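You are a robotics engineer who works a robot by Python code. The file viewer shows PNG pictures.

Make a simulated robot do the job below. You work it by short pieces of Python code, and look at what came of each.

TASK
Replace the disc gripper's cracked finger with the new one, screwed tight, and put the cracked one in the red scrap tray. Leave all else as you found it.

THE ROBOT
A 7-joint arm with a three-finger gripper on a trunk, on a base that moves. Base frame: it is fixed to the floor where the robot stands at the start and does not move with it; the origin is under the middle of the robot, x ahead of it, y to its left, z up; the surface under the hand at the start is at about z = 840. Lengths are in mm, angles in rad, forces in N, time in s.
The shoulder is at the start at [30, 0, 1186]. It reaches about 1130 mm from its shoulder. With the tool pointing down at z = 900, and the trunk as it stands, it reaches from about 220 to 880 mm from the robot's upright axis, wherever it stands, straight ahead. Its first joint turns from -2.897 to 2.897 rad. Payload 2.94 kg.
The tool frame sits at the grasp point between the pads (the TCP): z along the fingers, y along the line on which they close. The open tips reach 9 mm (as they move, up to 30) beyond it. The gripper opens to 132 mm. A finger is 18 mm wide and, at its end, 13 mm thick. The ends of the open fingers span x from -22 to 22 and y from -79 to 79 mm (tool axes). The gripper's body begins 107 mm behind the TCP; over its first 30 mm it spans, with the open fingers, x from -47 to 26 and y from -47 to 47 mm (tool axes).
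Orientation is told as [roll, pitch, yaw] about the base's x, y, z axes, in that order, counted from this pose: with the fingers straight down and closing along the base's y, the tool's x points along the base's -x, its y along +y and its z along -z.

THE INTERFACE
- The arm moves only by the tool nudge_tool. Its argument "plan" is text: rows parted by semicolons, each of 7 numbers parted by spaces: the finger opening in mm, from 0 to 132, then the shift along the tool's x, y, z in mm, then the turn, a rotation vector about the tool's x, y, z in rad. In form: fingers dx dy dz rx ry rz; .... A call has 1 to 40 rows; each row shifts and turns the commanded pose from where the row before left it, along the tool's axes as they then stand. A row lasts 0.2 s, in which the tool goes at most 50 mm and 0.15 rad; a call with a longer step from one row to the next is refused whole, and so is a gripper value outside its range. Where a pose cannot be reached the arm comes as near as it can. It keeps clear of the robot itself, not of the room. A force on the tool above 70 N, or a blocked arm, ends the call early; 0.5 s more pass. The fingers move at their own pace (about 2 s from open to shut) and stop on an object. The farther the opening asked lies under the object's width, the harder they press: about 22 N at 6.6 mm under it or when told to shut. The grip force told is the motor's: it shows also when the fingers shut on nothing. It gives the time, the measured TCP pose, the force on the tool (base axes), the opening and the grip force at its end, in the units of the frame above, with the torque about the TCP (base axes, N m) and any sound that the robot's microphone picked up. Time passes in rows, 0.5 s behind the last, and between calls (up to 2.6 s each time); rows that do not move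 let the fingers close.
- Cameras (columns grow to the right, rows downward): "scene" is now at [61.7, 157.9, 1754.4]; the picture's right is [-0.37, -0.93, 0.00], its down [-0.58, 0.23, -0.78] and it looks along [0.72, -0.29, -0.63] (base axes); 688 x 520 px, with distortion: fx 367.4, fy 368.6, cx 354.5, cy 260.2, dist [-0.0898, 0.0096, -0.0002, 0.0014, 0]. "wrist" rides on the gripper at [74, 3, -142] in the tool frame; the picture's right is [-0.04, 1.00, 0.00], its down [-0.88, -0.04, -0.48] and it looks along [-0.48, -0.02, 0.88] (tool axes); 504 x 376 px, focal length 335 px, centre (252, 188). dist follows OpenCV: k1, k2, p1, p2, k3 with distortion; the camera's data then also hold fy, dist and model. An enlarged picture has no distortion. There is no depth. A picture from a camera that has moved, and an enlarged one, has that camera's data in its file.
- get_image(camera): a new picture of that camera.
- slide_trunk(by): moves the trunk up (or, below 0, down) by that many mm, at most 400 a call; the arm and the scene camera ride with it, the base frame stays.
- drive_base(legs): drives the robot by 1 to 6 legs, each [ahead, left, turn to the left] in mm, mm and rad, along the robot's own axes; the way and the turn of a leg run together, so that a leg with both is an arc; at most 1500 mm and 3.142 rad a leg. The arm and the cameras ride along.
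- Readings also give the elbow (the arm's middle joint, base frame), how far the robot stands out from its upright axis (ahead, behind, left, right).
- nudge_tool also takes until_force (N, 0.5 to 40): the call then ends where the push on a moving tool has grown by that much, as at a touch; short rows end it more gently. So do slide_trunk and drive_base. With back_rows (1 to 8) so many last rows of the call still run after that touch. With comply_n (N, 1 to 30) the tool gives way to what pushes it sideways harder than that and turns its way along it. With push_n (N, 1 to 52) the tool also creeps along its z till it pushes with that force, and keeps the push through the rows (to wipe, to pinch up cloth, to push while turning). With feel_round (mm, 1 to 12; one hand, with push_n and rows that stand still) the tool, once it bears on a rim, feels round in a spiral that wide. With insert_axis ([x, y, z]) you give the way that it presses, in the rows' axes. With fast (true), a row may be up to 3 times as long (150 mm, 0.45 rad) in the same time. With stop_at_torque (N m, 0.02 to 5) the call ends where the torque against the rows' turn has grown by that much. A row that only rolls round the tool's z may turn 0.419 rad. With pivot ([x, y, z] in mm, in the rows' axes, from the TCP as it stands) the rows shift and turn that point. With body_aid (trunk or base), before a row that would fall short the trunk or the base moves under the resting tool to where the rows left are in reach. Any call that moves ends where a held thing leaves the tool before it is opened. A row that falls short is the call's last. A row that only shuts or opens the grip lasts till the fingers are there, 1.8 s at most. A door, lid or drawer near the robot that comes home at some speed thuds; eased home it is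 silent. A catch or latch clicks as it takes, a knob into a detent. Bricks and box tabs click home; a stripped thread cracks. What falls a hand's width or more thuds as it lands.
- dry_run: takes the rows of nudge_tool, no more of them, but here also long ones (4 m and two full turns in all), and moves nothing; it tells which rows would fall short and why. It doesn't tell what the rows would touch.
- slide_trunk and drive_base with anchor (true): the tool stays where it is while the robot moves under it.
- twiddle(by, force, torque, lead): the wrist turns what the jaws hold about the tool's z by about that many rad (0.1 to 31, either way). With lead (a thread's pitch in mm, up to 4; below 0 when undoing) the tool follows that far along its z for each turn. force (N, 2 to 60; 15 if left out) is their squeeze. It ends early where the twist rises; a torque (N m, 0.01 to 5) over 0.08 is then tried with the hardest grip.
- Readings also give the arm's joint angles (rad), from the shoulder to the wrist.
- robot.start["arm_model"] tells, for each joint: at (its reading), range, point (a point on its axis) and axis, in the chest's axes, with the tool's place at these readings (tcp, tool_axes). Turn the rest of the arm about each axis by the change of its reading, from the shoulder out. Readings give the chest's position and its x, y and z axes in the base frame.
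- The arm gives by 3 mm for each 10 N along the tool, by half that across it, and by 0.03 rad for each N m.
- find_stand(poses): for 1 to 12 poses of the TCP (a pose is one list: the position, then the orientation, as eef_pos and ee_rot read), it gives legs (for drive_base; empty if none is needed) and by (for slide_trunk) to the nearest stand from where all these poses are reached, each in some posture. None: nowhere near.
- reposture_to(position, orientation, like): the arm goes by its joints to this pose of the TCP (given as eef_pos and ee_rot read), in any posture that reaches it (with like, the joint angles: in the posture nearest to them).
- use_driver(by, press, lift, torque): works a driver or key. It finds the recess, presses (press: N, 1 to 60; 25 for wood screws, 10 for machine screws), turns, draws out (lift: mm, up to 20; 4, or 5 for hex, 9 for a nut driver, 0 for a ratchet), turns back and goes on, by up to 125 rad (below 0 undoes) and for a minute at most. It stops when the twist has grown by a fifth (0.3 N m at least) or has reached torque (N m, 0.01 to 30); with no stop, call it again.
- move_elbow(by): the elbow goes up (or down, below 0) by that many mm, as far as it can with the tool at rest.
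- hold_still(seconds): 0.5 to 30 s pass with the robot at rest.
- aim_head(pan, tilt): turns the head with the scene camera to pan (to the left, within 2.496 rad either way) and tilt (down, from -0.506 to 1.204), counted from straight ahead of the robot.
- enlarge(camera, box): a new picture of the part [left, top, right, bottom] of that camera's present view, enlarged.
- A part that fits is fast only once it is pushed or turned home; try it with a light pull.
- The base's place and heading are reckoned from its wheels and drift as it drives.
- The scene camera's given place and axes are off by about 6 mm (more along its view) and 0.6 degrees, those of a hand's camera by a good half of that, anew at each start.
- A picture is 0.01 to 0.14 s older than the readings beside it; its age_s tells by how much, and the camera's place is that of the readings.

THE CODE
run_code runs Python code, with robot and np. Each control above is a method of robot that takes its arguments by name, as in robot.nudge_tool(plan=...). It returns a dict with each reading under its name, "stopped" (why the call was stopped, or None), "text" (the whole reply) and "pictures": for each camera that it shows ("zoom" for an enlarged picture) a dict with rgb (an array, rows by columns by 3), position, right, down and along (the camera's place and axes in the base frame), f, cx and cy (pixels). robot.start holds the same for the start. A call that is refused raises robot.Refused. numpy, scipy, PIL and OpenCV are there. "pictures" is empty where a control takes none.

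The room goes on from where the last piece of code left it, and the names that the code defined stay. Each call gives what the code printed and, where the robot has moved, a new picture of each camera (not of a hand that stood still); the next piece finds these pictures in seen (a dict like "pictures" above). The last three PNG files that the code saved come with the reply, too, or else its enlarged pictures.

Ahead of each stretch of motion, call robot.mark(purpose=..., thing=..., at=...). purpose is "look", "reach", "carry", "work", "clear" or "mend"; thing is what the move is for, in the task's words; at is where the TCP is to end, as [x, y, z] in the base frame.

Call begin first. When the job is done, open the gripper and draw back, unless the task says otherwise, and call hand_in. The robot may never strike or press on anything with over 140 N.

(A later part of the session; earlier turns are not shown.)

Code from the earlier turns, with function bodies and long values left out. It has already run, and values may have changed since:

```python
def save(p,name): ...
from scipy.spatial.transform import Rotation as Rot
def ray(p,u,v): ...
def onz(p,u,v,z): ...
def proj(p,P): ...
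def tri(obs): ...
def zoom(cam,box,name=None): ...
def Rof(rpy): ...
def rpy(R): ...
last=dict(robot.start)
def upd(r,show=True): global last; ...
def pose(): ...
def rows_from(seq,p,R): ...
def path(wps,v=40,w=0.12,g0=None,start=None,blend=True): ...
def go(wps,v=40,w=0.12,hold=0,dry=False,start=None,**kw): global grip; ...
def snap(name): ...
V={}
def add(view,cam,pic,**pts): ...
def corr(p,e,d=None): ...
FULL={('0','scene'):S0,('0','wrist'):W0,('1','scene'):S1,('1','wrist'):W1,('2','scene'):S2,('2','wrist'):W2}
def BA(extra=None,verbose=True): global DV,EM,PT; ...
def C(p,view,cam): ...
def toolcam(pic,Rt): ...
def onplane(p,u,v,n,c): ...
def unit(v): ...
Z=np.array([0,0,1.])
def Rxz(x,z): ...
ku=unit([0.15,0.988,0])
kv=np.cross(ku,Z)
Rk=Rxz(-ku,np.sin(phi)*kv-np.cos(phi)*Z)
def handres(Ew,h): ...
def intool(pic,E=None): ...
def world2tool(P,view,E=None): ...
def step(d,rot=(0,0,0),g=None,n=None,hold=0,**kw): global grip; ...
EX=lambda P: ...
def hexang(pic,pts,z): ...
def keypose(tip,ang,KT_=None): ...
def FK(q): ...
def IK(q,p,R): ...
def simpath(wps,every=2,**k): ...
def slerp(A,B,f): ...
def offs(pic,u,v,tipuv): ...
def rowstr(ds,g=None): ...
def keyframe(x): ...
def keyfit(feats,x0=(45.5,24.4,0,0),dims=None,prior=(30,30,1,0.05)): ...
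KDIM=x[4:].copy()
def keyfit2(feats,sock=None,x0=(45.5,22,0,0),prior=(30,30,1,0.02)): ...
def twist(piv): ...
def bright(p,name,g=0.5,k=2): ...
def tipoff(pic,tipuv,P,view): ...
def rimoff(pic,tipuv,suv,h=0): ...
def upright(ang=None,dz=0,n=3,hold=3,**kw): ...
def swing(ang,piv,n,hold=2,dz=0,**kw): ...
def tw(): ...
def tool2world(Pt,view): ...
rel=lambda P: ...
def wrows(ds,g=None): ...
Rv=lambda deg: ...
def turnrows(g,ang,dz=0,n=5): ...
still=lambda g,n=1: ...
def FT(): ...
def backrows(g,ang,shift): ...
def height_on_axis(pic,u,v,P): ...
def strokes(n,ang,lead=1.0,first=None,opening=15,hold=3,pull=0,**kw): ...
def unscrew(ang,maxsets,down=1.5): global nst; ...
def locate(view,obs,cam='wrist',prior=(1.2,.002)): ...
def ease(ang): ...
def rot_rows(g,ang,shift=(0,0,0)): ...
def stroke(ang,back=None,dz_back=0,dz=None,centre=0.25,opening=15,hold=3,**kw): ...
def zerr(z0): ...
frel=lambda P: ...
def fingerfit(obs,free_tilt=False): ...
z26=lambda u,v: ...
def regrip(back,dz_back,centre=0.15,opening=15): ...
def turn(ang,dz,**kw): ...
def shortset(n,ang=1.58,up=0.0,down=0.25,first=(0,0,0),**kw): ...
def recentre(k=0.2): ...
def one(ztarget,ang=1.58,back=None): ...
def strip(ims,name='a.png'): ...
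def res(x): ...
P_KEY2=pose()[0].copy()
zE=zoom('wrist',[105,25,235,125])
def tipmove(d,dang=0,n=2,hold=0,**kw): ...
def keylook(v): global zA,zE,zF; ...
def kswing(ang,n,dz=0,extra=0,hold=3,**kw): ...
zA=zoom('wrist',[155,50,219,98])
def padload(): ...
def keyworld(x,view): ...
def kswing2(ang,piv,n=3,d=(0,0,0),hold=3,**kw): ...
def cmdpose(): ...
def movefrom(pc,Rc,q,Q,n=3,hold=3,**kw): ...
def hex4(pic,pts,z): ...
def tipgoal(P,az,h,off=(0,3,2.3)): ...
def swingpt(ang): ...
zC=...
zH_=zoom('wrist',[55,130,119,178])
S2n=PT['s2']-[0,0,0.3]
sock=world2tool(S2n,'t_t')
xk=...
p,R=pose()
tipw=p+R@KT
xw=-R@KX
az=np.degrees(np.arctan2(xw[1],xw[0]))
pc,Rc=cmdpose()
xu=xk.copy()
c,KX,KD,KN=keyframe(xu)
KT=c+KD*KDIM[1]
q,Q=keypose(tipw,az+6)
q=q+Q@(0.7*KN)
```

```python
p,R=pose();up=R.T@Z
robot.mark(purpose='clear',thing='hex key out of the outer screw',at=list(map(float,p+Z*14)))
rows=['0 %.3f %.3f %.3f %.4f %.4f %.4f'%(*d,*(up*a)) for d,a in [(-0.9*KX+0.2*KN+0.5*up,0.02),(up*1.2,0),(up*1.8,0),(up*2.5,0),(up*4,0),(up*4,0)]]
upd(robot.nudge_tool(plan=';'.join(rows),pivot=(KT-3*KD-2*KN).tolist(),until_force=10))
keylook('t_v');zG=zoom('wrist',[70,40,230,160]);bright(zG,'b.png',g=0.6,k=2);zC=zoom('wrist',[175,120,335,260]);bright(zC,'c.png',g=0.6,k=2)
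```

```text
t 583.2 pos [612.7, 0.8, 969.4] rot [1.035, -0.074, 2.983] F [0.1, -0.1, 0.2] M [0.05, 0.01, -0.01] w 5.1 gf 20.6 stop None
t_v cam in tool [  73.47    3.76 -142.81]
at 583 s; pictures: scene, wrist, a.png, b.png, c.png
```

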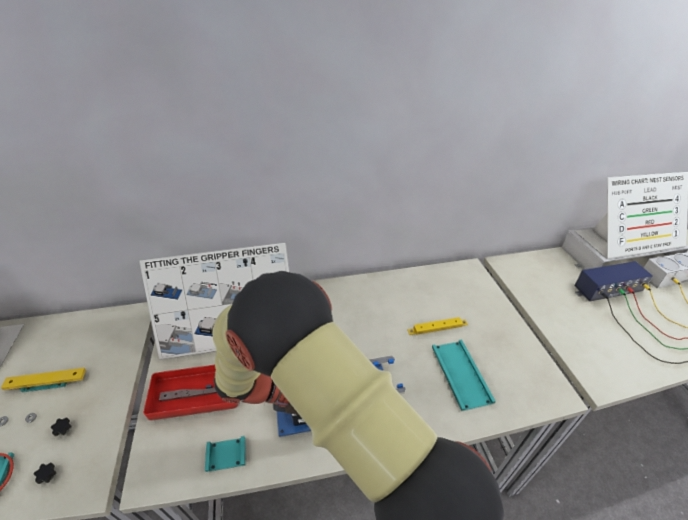

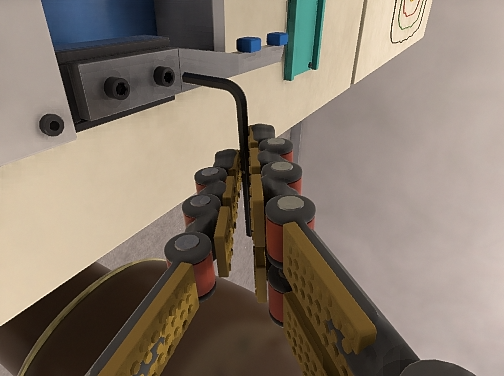

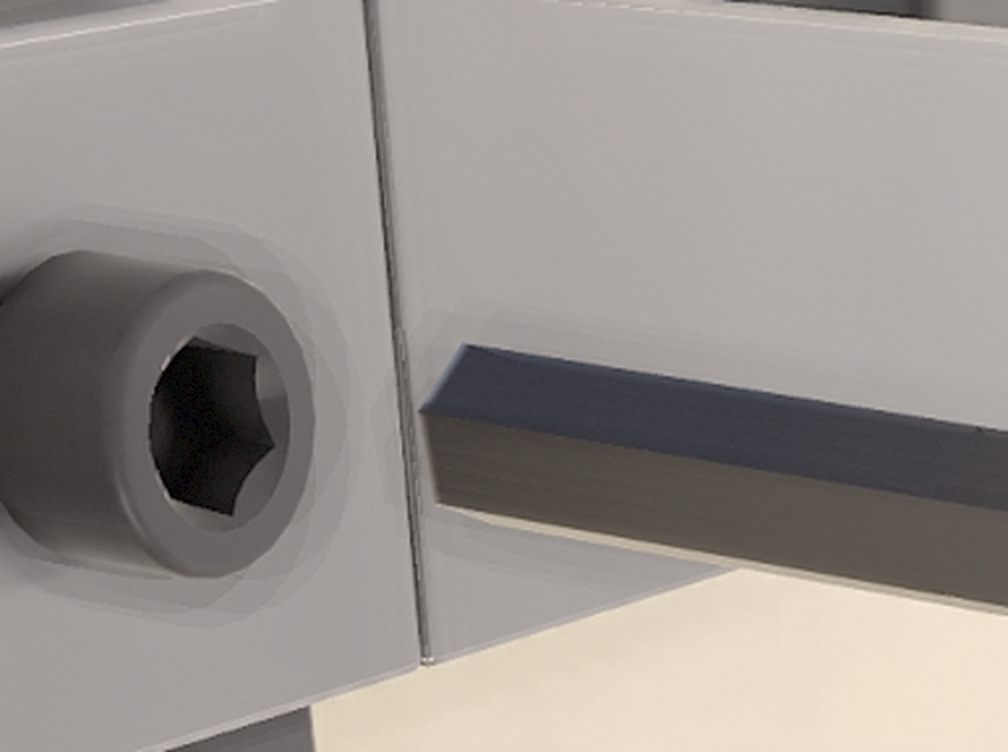

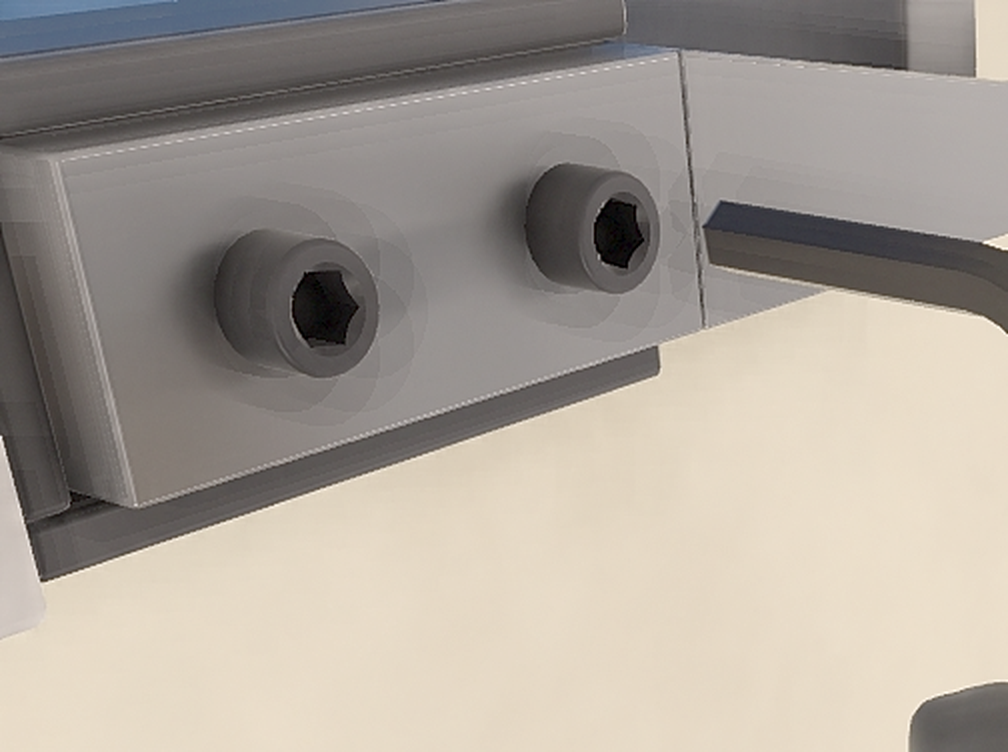

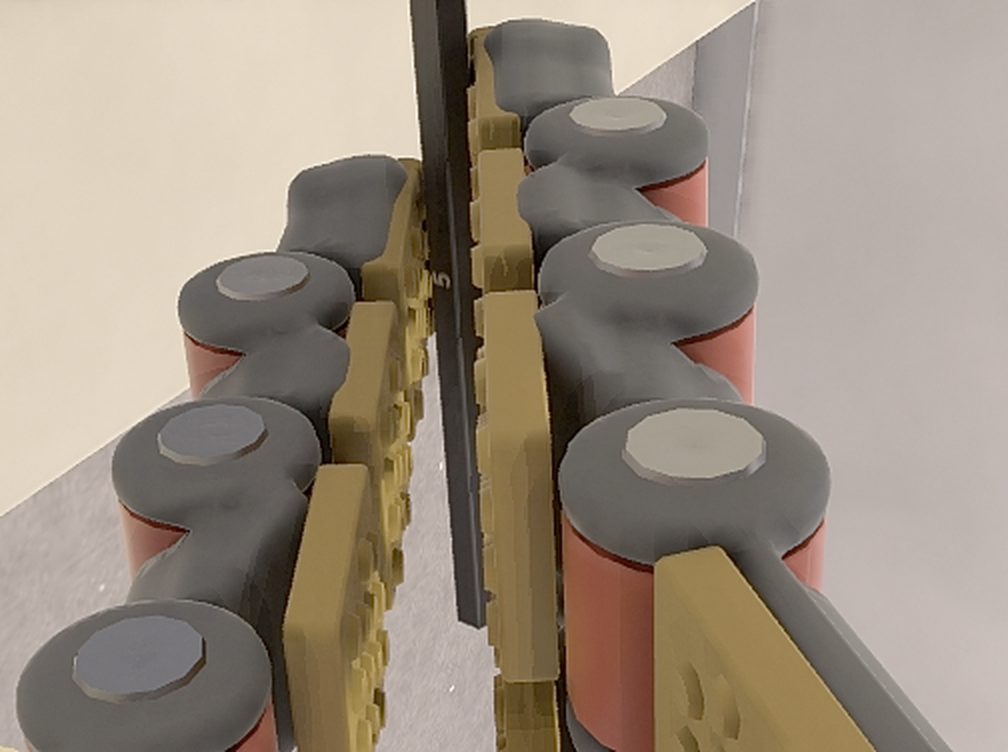

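```python
xk=keyfit2([('label',zC,442/2,279/2),('long',zC,472/2,625/2),('tip',zA,483/2,435/2),('axis',zA,980/2,518/2)],prior=(30,30,1,1))
c,KX,KD,KN=keyframe(xk);KT=c+KD*KDIM[1];print(KT)
bright(V['3']['wrist'],'a.png',g=0.8,k=2);bright(V['15']['wrist'],'b.png',g=0.8,k=2);bright(V['45']['wrist'],'c.png',g=0.8,k=2)
print(Rk,P_KEY2,ku,kv,[k for k in DV])
```

```text
corner [42.25  0.   20.96] pitch,roll [ 7.17 -1.72] z at grip 26.22824332739213 res [-0.97 -0.61  0.23 -0.03 -0.15  0.39 -0.11 -0.03  0.13 -0.03]
[ 44.46 -28.7   38.56]
[[-0.15 -0.86  0.49]
 [-0.99  0.13 -0.08]
 [ 0.   -0.5  -0.87]] [626.5 307.5 872.1] [0.15 0.99 0.  ] [ 0.99 -0.15  0.  ] [('0', 'scene'), ('0', 'wrist'), ('1', 'scene'), ('1', 'wrist'), ('11', 'wrist'), ('12', 'wrist'), ('13', 'wrist'), ('15', 'wrist'), ('18', 'scene'), ('18', 'wrist'), ('19', 'wrist'), ('2', 'wrist'), ('3', 'wrist'), ('4', 'wrist'), ('5', 'wrist'), ('6', 'wrist'), ('8', 'wrist'), ('9', 'wrist'), ('20', 'wrist'), ('22', 'wrist'), ('24', 'wrist'), ('25', 'wrist'), ('26', 'wrist'), ('31', 'wrist'), ('32', 'wrist'), ('33', 'wrist'), ('33', 'scene'), ('34', 'wrist'), ('34', 'scene'), ('35', 'wrist'), ('35', 'scene'), ('36', 'wrist'), ('37', 'wrist'), ('39', 'wrist'), ('42', 'scene'), ('44', 'wrist'), ('43', 'wrist'), ('38', 'wrist'), ('45', 'wrist'), ('46', 'wrist'), ('48', 'wrist'), ('49', 'wrist'), ('t_a', 'wrist'), ('t_c', 'wrist'), ('t_h', 'wrist'), ('t_i', 'wrist'), ('t_o', 'wrist'), ('t_p', 'wrist'), ('t_t', 'wrist')]
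at 583 s; pictures: a.png, b.png, c.png
```

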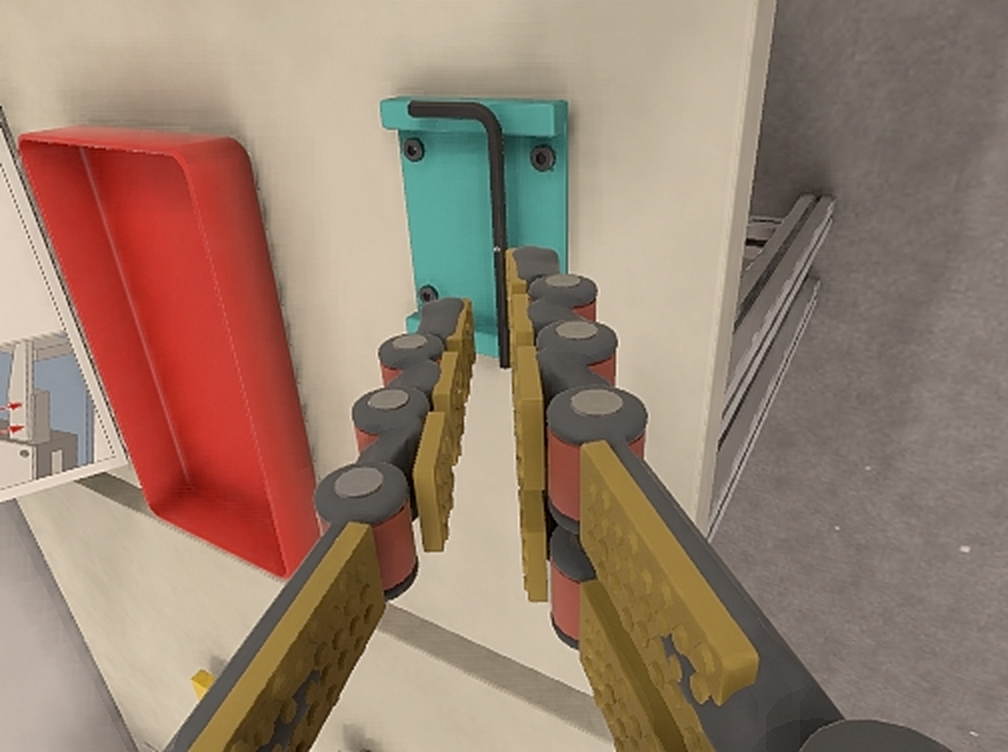

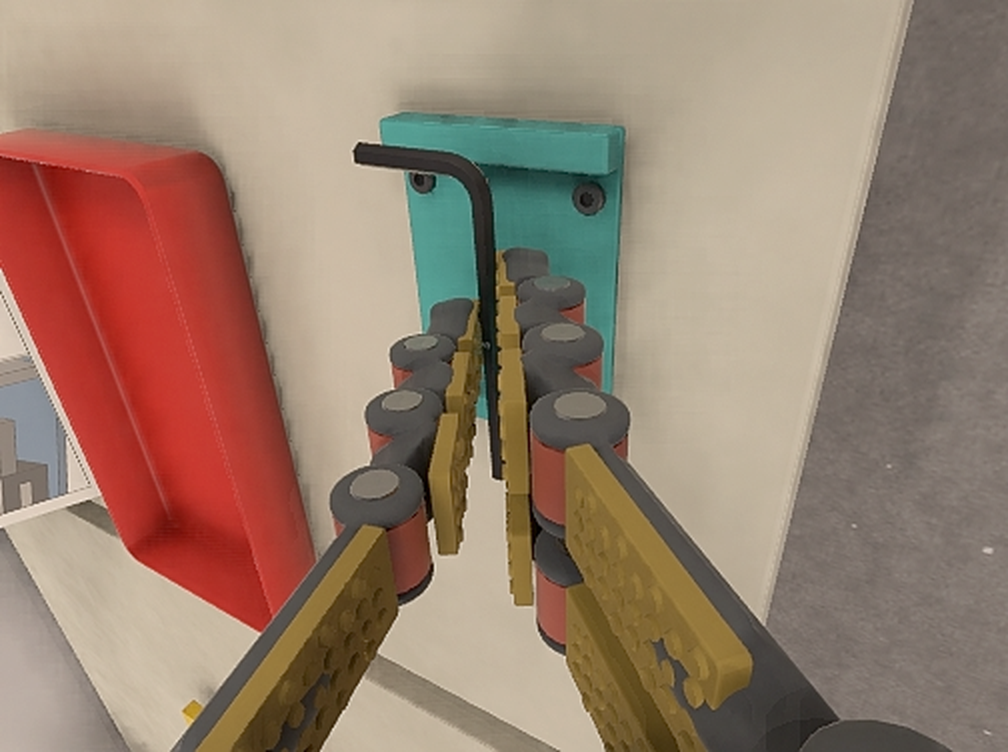

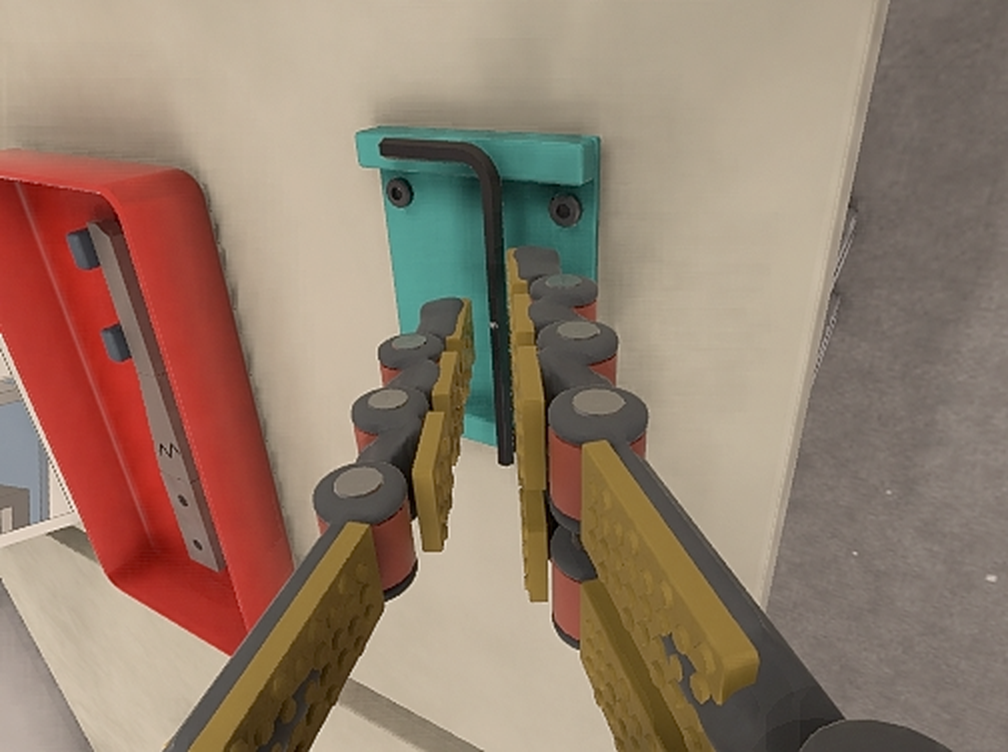

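```python
cw=P_KEY2+Rk@np.array([43.39,0,24.19])-2.5*kv
Xw=Rk@np.array([1.,0,0]);Dw=Rk@unit([0,-0.866,0.5]);Nw=np.cross(Dw,Xw)
Qr=np.array([Xw,Dw,Nw]).T@np.array([KX,KD,KN]);qr=cw-Qr@c
print(cw,Xw,Dw,qr,Qr[:,2])
for nm,pt in [('thumb+',[9,-2.5,29.5]),('thumb-',[-9,-2.5,29.5]),('thumb back+',[9,-15,27]),('front',[22,2.5,29.5]),('rear',[-22,2.5,29.5])]:
    print(nm,(qr+Qr@pt)[2],(P_KEY2+Rk@pt)[2])
p,R=pose()
wps=[(np.array([612,40,992.]),slerp(R,Qr,0.15),None),(np.array([616,190,985.]),slerp(R,Qr,0.65),None),(qr+[-2,-12,55],slerp(R,Qr,0.97),None),(qr+Z*12,Qr,None)]
go(wps,v=36,w=0.12,dry=True);qq=simpath(wps,every=2,v=36,w=0.12)
seq,_,_=path(wps,36,0.12);print([ (round((x+Q@KT)[1]),round(min((x+Q@KT)[2],(x+Q@(c-KX*93))[2]))) for g,x,Q in seq])
```

```text
[629.47 263.16 851.15] [-0.15 -0.99  0.  ] [ 0.99 -0.15 -0.  ] [621.82 304.08 873.32] [ 0.53  0.05 -0.84]
thumb+ 848.7840299084155 847.8022505883591
thumb- 850.6939770742158 847.8022505883591
thumb back+ 857.4661716640537 856.2173140978202
front 844.7757463147242 845.3022505883591
rear 849.444506053347 845.3022505883591
every row is in reach
0 [-0.43  0.49  0.55  1.61 -0.78  1.34 -2.03] e0.000 tcp [613.   5. 972.] wrist [ 661.  228. 1113.] elbow [ 451.  133. 1458.]
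2 [-0.43  0.43  0.53  1.62 -0.67  1.29 -1.96] e0.000 tcp [612.  30. 986.] wrist [ 666.  230. 1156.] elbow [ 432.  125. 1483.]
4 [-0.43  0.37  0.52  1.63 -0.56  1.22 -1.85] e0.000 tcp [613.  61. 991.] wrist [ 665.  231. 1191.] elbow [ 414.  117. 1502.]
6 [-0.44  0.31  0.53  1.64 -0.46  1.11 -1.72] e0.000 tcp [613.  94. 989.] wrist [ 656.  232. 1215.] elbow [ 396.  112. 1516.]
8 [-0.45  0.24  0.55  1.68 -0.39  0.98 -1.58] e0.000 tcp [614. 126. 988.] wrist [ 639.  232. 1233.] elbow [ 377.  106. 1529.]
10 [-0.47  0.17  0.58  1.72 -0.34  0.83 -1.41] e0.000 tcp [615. 159. 986.] wrist [ 615.  233. 1244.] elbow [ 356.  101. 1540.]
12 [-0.51  0.1   0.62  1.76 -0.33  0.66 -1.21] e0.000 tcp [616. 192. 984.] wrist [ 585.  236. 1247.] elbow [ 335.   98. 1547.]
14 [-0.56  0.05  0.71  1.78 -0.43  0.47 -0.88] e0.000 tcp [617. 226. 965.] wrist [ 552.  246. 1224.] elbow [ 325.  105. 1541.]
16 [-0.63 -0.05  0.93  1.7  -0.75  0.34 -0.34] e0.000 tcp [619. 261. 946.] wrist [ 517.  262. 1194.] elbow [ 310.  111. 1519.]
18 [-0.72 -0.25  1.33  1.45 -1.09  0.35  0.22] e0.000 tcp [620. 294. 921.] wrist [ 485.  284. 1152.] elbow [ 282.  108. 1468.]
20 [-0.74 -0.27  1.52  1.29 -1.22  0.36  0.4 ] e0.000 tcp [622. 304. 885.] wrist [ 479.  292. 1111.] elbow [ 282.  113. 1430.]
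[(-20, 925), (-9, 932), (5, 942), (20, 949), (36, 950), (51, 951), (67, 952), (82, 949), (97, 946), (112, 945), (127, 943), (142, 943), (156, 942), (172, 934), (188, 927), (203, 920), (219, 914), (235, 908), (249, 897), (255, 873), (258, 863)]
at 583 s; pictures: scene, wrist
```

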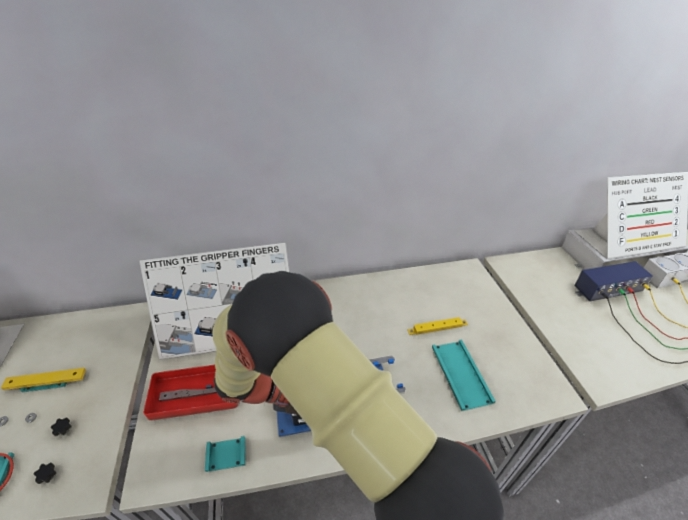

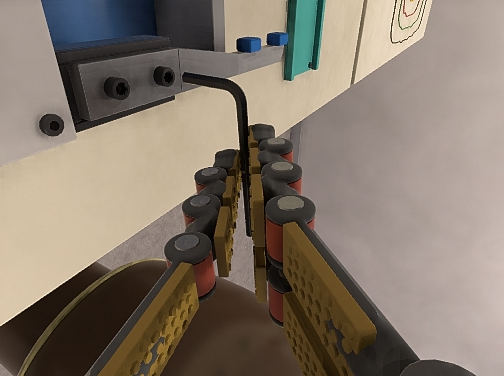

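```python
robot.mark(purpose='carry',thing='hex key back to its rest',at=list(map(float,qr)))
go(wps,v=32,w=0.11,hold=1);print(last['joint angles'])
d=snap('t_w');FULL[('t_w','wrist')]=d['wrist']
zK=zoom('wrist',[160,40,340,175]);bright(zK,'a.png',g=0.7,k=2)
u,v=proj(d['scene'],[635,305,855]);zs=zoom('scene',[int(u-48),int(v-42),int(u+48),int(v+30)]);bright(zs,'b.png',g=0.8,k=1)
```

```text
t 588.5 pos [621.8, 304.2, 883.9] rot [-0.557, -0.101, 1.485] F [0.1, 0.6, -0.4] M [0.02, -0.02, 0.0] w 5.1 gf 20.5 stop None
[-0.747, -0.286, 1.527, 1.304, -1.213, 0.365, 0.401]
t_w cam in tool [  73.03    2.38 -142.82]
at 589 s; pictures: scene, wrist, a.png, b.png
```

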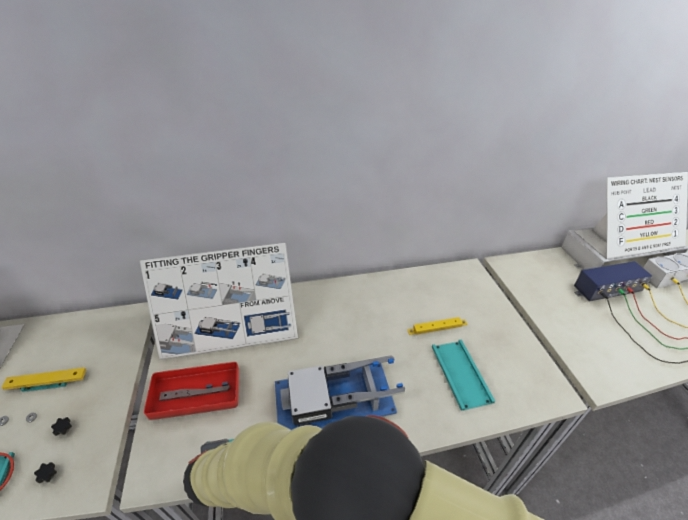

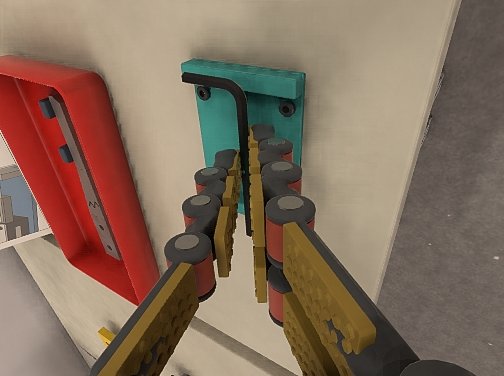

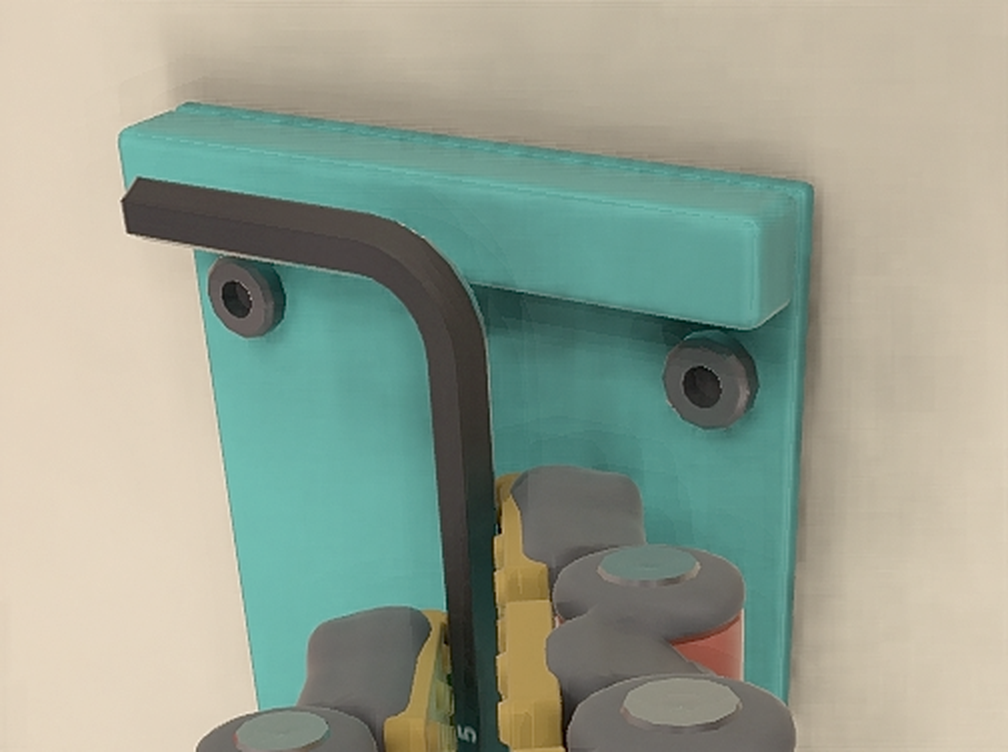

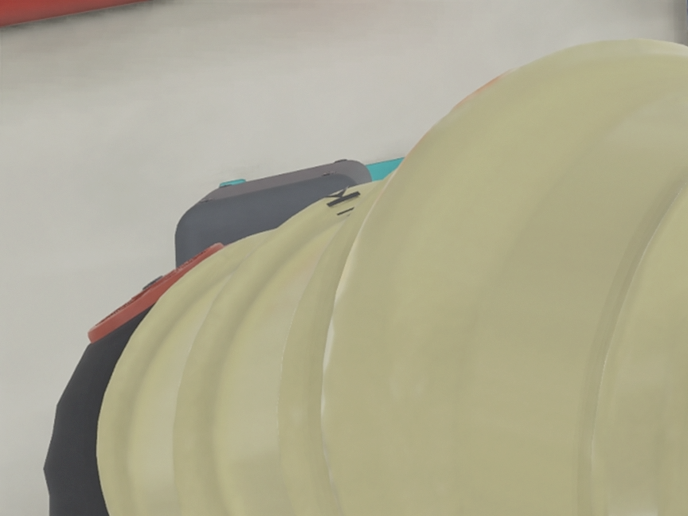

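```python
locate('t_w',[('k2',zK,236/2,298/2),('k3',zK,701/2,386/2)],prior=(3,.003))
lab=tool2world(c-KX*KDIM[2],'t_w');cor=tool2world(c,'t_w');tip=tool2world(KT,'t_w');end=tool2world(c-KX*KDIM[0],'t_w')
print('label',lab,'corner',cor,'tip',tip,'end',end,'k5',PT['k5'])
cz=C(zK,'t_w','wrist')
for z in (853,):
    rc=[onz(cz,u/2,v/2,z) for u,v in [(752,222),(747,326),(122,137)]];print(rc,[(r_-PT['k3'])@ku for r_ in rc],[(r_-PT['k3'])@kv for r_ in rc])
for n,P in [('corner',cor),('tip',tip),('label',lab),('k5',PT['k5'])]: print(n,(P-PT['k3'])@ku,(P-PT['k3'])@kv,P[2])
```

```text
view t_w [-2.   -0.16 -0.8 ] [-0.    0.03 -0.01] res [-0.   -0.09  0.03  0.07]
label [632.83 307.69 863.97] corner [625.92 263.14 864.4 ] tip [659.25 257.96 864.25] end [640.17 354.96 863.5 ] k5 [630.55 306.9  857.91]
[array([603.89, 263.74, 853.  ]), array([605.4 , 272.31, 853.  ]), array([670.79, 253.58, 853.  ])] [np.float64(-17.614966179064528), np.float64(-8.919179931714801), np.float64(-17.620971572472083)] [np.float64(-7.729989352898392), np.float64(-7.527189993717191), np.float64(59.93242465319534)]
corner -14.910399774709285 14.13311961946886 864.403538289327
tip -15.026289117424675 47.872093348942364 864.2513398659538
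label 30.17522514898289 14.286015928008336 863.9674043288079
k5 29.056722222624934 12.147049852733897 857.9099834938572
at 589 s; pictures: none, as the robot has not moved
```

```python
p,R=pose()
robot.mark(purpose='carry',thing='hex key back onto its rest',at=list(map(float,p+1.3*ku-1.5*kv-Z*10)))
D=[0.7*ku-0.8*kv-2*Z,0.6*ku-0.7*kv-2.5*Z,-1.8*Z,-1.2*Z]+[-0.8*Z]*9
rows=['0 %.3f %.3f %.3f 0 0 0'%tuple(R.T@d) for d in D]
upd(robot.nudge_tool(plan=';'.join(rows),until_force=3.5))
d=snap('t_x');FULL[('t_x','wrist')]=d['wrist']
zK=zoom('wrist',[160,40,340,175]);bright(zK,'a.png',g=0.7,k=2);zC=zoom('wrist',[175,120,335,260]);bright(zC,'b.png',g=0.6,k=2)
```

```text
t 591.0 pos [618.9, 305.3, 873.9] rot [-0.557, -0.101, 1.485] F [-0.3, 0.5, 0.2] M [0.06, -0.03, 0.05] w 5.1 gf 20.8 stop stopped in row 10: the force on the tool changed by as much as was asked; the commanded pose now lies on the row's line, as far along as the tool got
t_x cam in tool [  71.61    2.25 -142.69]
at 591 s; pictures: scene, wrist, a.png, b.png
```

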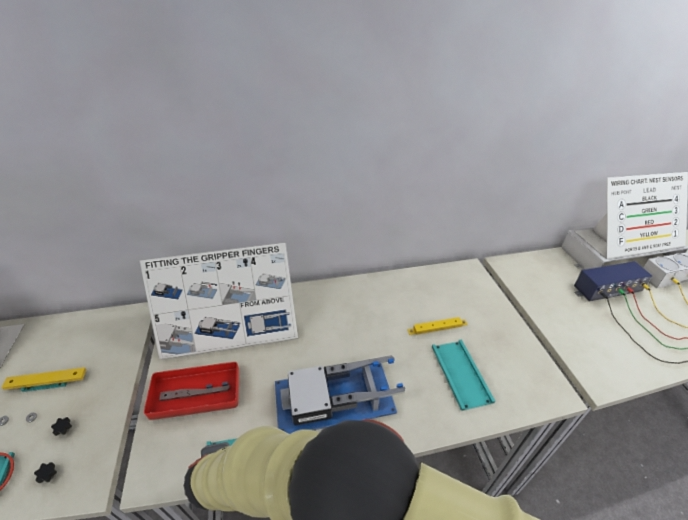

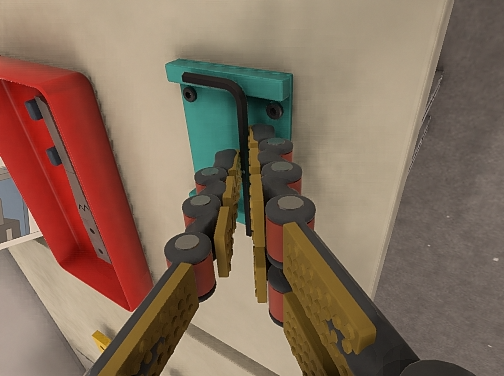

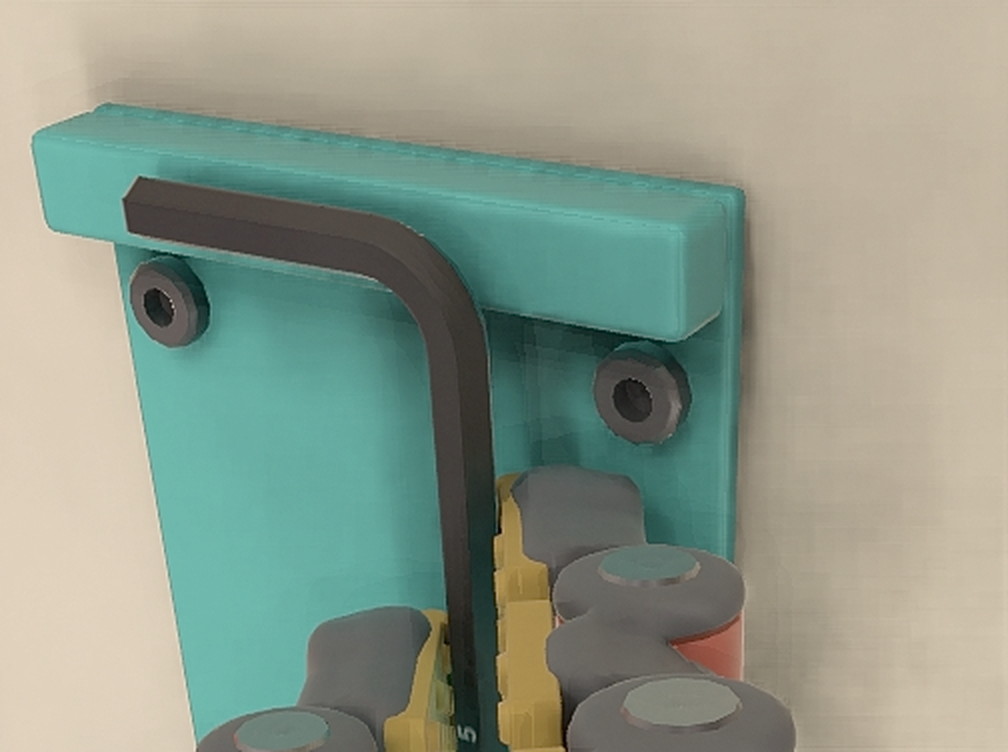

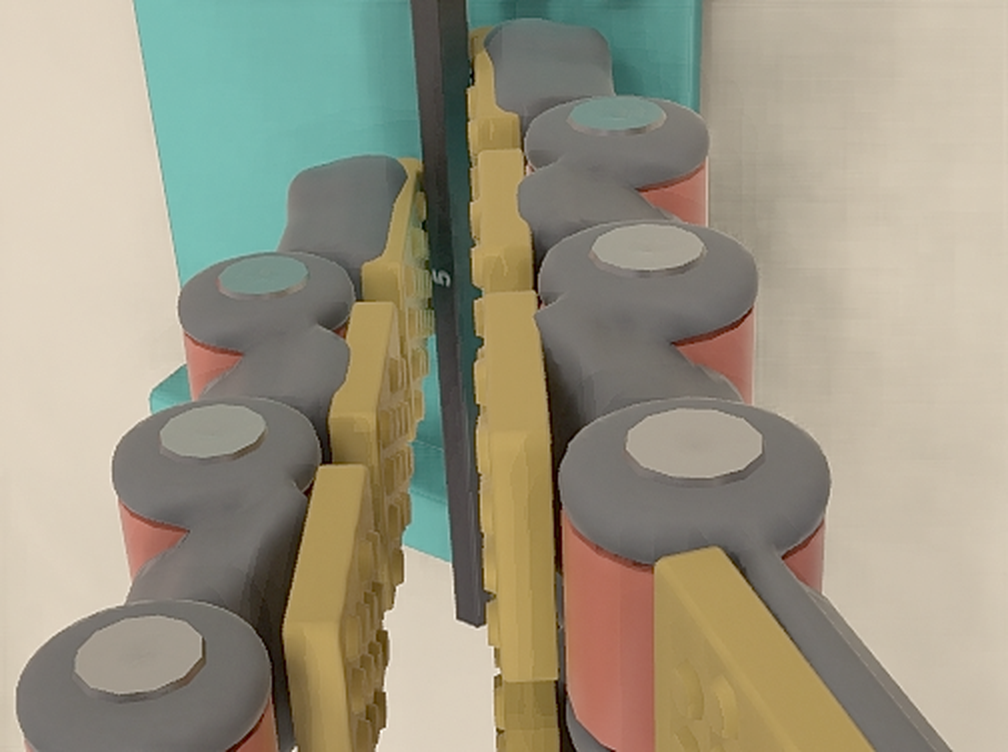

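```python
locate('t_x',[('k2',zK,158/2,305/2),('k3',zK,632/2,400/2)],prior=(3,.003))
for n,P in [('corner',c),('tip',KT),('label',c-KX*KDIM[2]),('end',c-KX*KDIM[0])]:
    P=tool2world(P,'t_x');print(n,(P-PT['k3'])@ku,(P-PT['k3'])@kv,P[2])
p,R=pose()
robot.mark(purpose='clear',thing='hex key on its rest',at=list(map(float,p-R[:,2]*40)))
upd(robot.nudge_tool(plan='10 0 0 0 0 0 0;10 0 0 -2 0 0 0;10 0 0 -6 0 0 0;10 0 0 -12 0 0 0;10 0 0 -12 0 0 0;10 0 0 -8 0 0 0'));grip=10
d=snap('t_y');FULL[('t_y','wrist')]=d['wrist']
zK=zoom('wrist',[150,30,350,180]);bright(zK,'a.png',g=0.7,k=2)
```

```text
view t_x [-0.67 -0.54 -0.83] [-0.01  0.02 -0.02] res [ 0.03 -0.08 -0.01  0.06]
corner -12.836374796817053 12.505656407462073 854.5084011077865
tip -12.848961882824803 46.24493466844909 854.3823574213307
label 32.24919613057951 12.52073124959183 854.0412482715857
end 80.08585974418855 12.536725948941514 853.5455900682667
t 592.8 pos [597.5, 303.2, 906.5] rot [-0.558, -0.102, 1.484] F [-0.7, -0.1, 0.3] M [0.02, 0.01, 0.01] w 9.8 gf 0.1 stop None
t_y cam in tool [  73.75    1.77 -142.72]
at 593 s; pictures: scene, wrist, a.png
```

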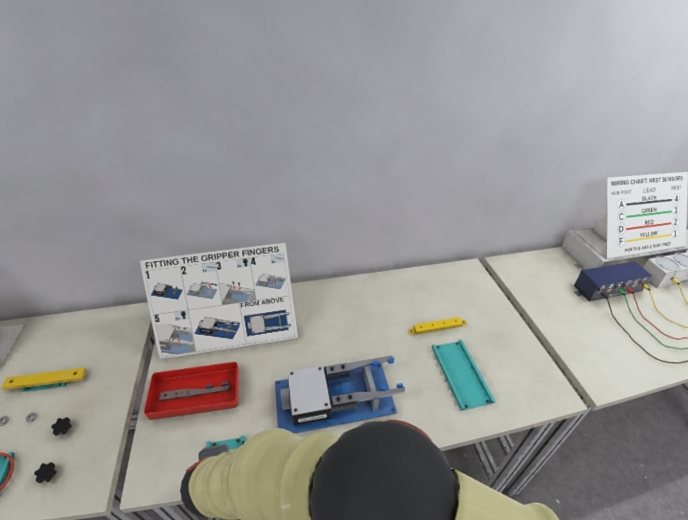

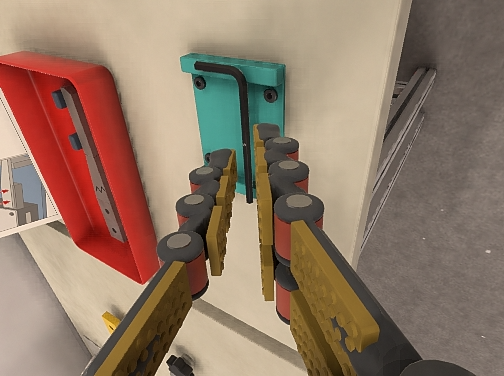

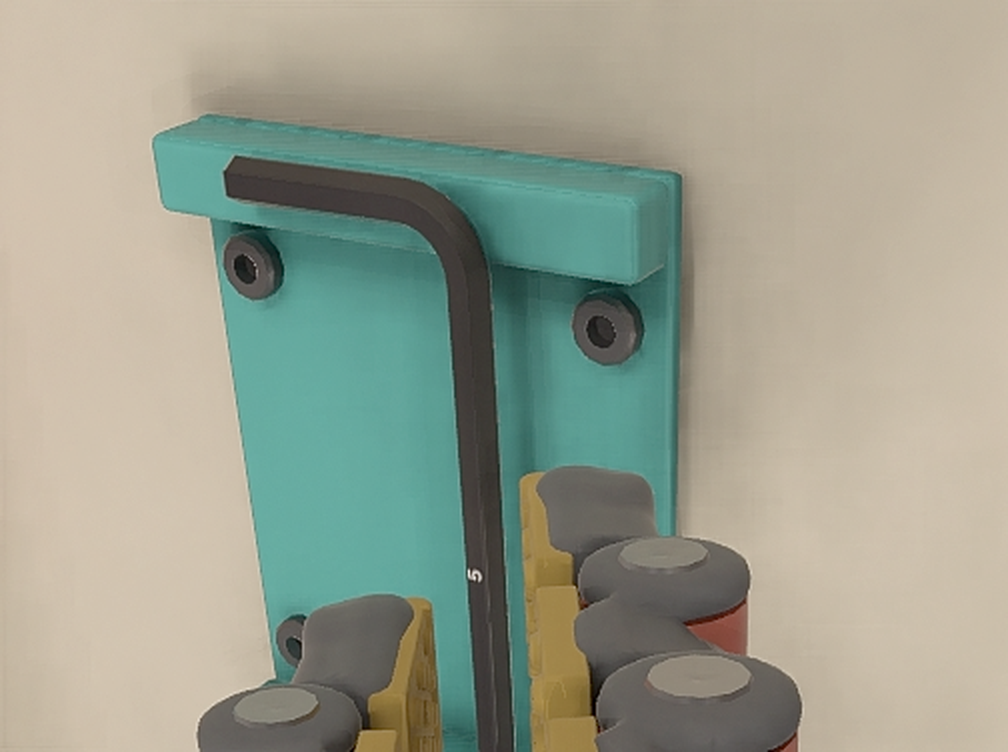

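```python
p,R=pose()
Qe=Rof([-0.15,0,1.42])
wps=[(p+[-12,0,45],slerp(R,Qe,0.25),40),(np.array([560,300,1050.]),Qe,80)]
go(wps,v=35,w=0.1,dry=True);simpath(wps,v=35,w=0.1)
robot.mark(purpose='clear',thing='hand clear of the work',at=[560,300,1050])
go(wps,v=35,w=0.1,hold=2)
zs=zoom('scene',[270,340,410,445]);bright(zs,'a.png',g=0.8,k=2)
zs=zoom('scene',[130,345,290,485]);bright(zs,'b.png',g=0.8,k=1)
zs=zoom('scene',[390,300,530,420]);bright(zs,'c.png',g=0.8,k=1)
```

```text
every row is in reach
0 [-0.77 -0.32  1.42  1.43 -1.11  0.38  0.33] e0.000 tcp [595. 303. 915.] wrist [ 456.  293. 1145.] elbow [ 262.  105. 1459.]
2 [-0.75 -0.18  1.02  1.66 -0.72  0.4  -0.05] e0.000 tcp [582. 303. 966.] wrist [ 474.  298. 1212.] elbow [ 271.  109. 1520.]
4 [-0.72 -0.09  0.74  1.75 -0.3   0.58 -0.48] e0.000 tcp [ 567.  301. 1021.] wrist [ 504.  304. 1282.] elbow [ 270.  101. 1558.]
6 [-0.7  -0.07  0.67  1.73 -0.17  0.72 -0.6 ] e0.000 tcp [ 560.  300. 1050.] wrist [ 520.  306. 1315.] elbow [ 267.   95. 1567.]
t 594.7 pos [561.4, 302.7, 1052.4] rot [-0.153, 0.0, 1.422] F [0.7, -0.8, 0.2] M [0.02, -0.01, -0.03] w 80.0 gf 0.1 stop None
at 595 s; pictures: scene, wrist, a.png, b.png, c.png
```

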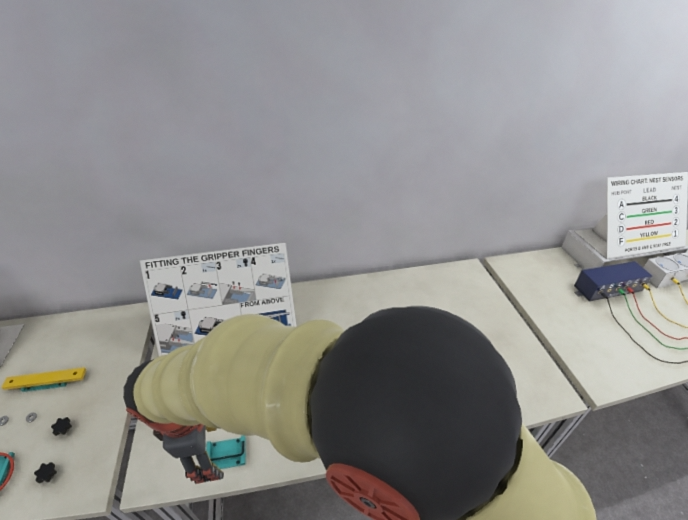

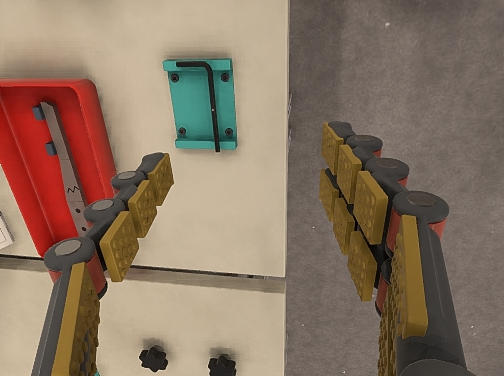

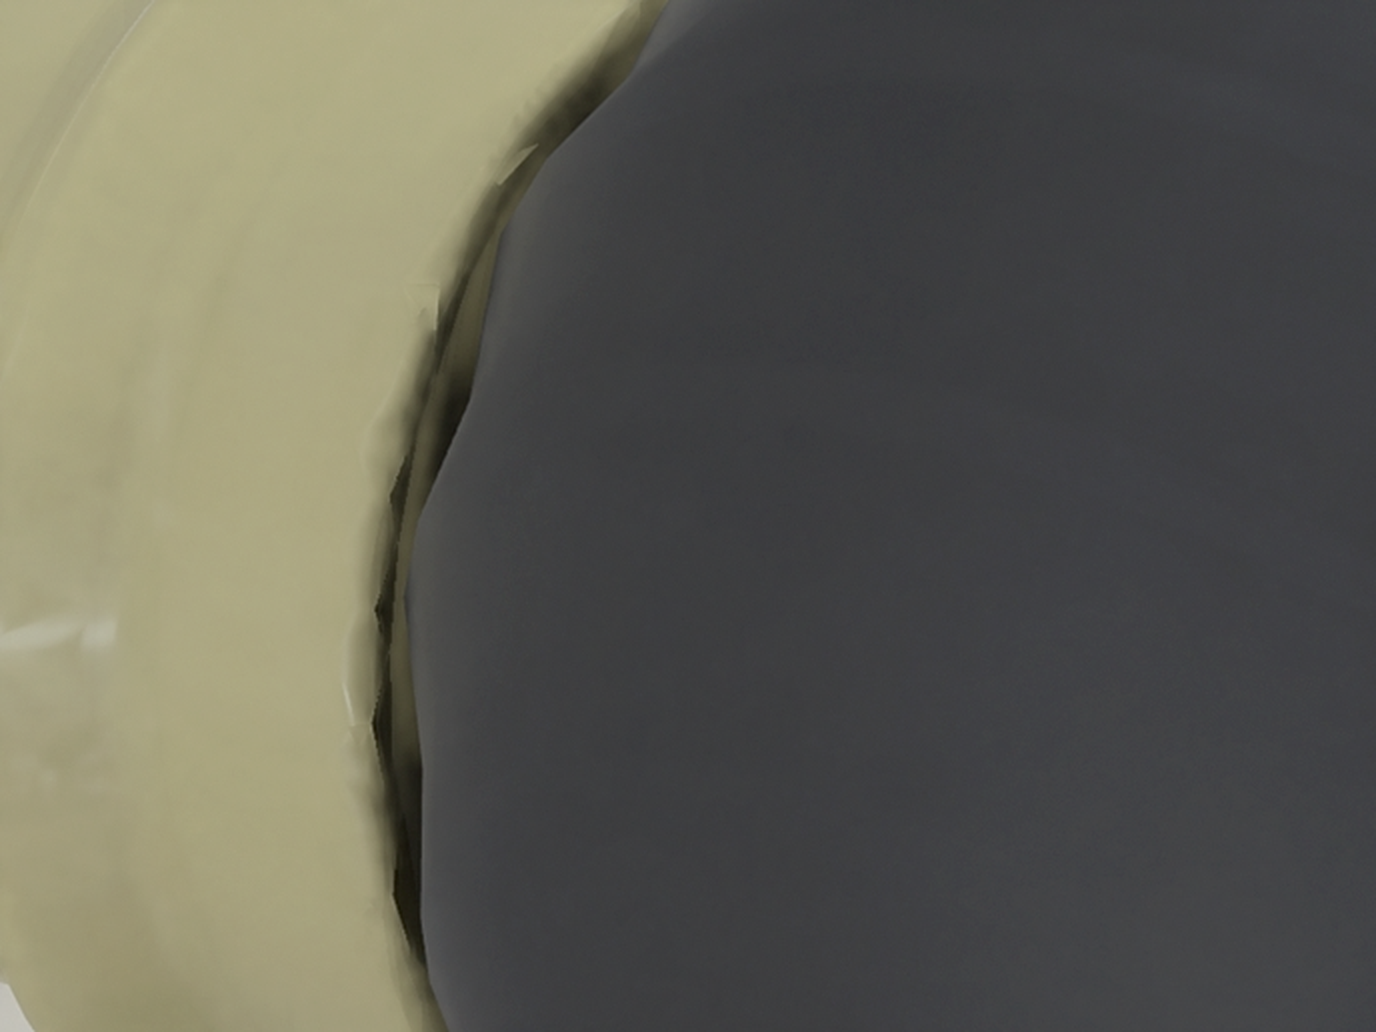

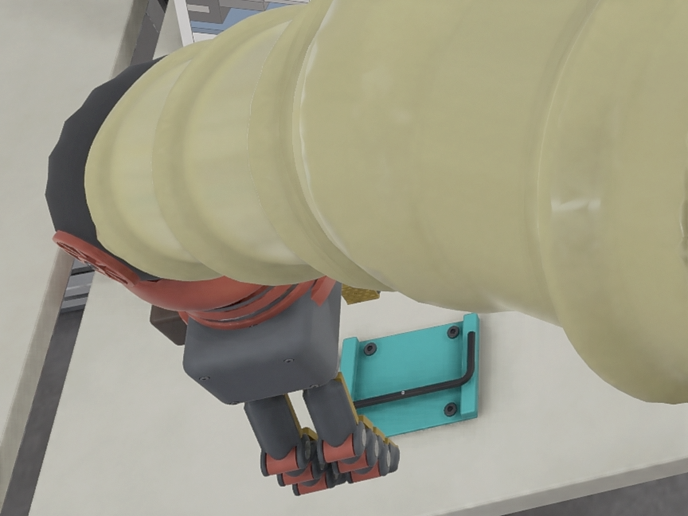

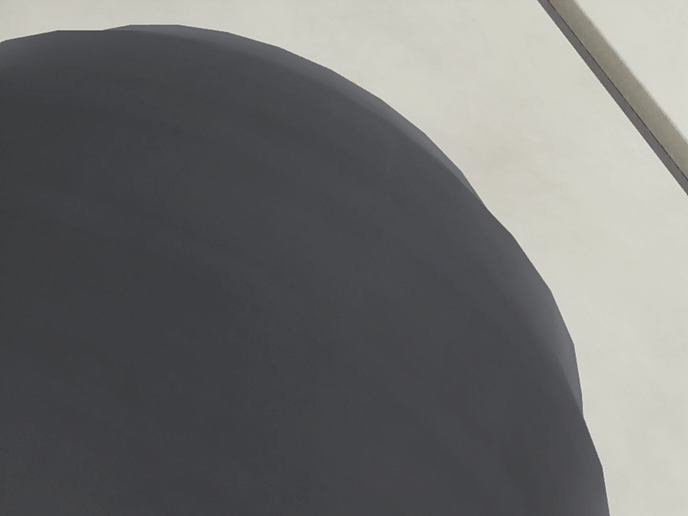

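```python
from PIL import Image
im=Image.fromarray(V['t_y']['scene']['rgb']).crop((130,300,510,450)).resize((1520,600),Image.LANCZOS);im.save('a.png')
Image.fromarray(robot.start['pictures']['scene']['rgb']).resize((1032,780),Image.LANCZOS).save('b.png')
zt=zoom('wrist',[0,60,260,255]);bright(zt,'c.png',g=0.8,k=2)
```

```text
at 595 s; pictures: a.png, b.png, c.png
```

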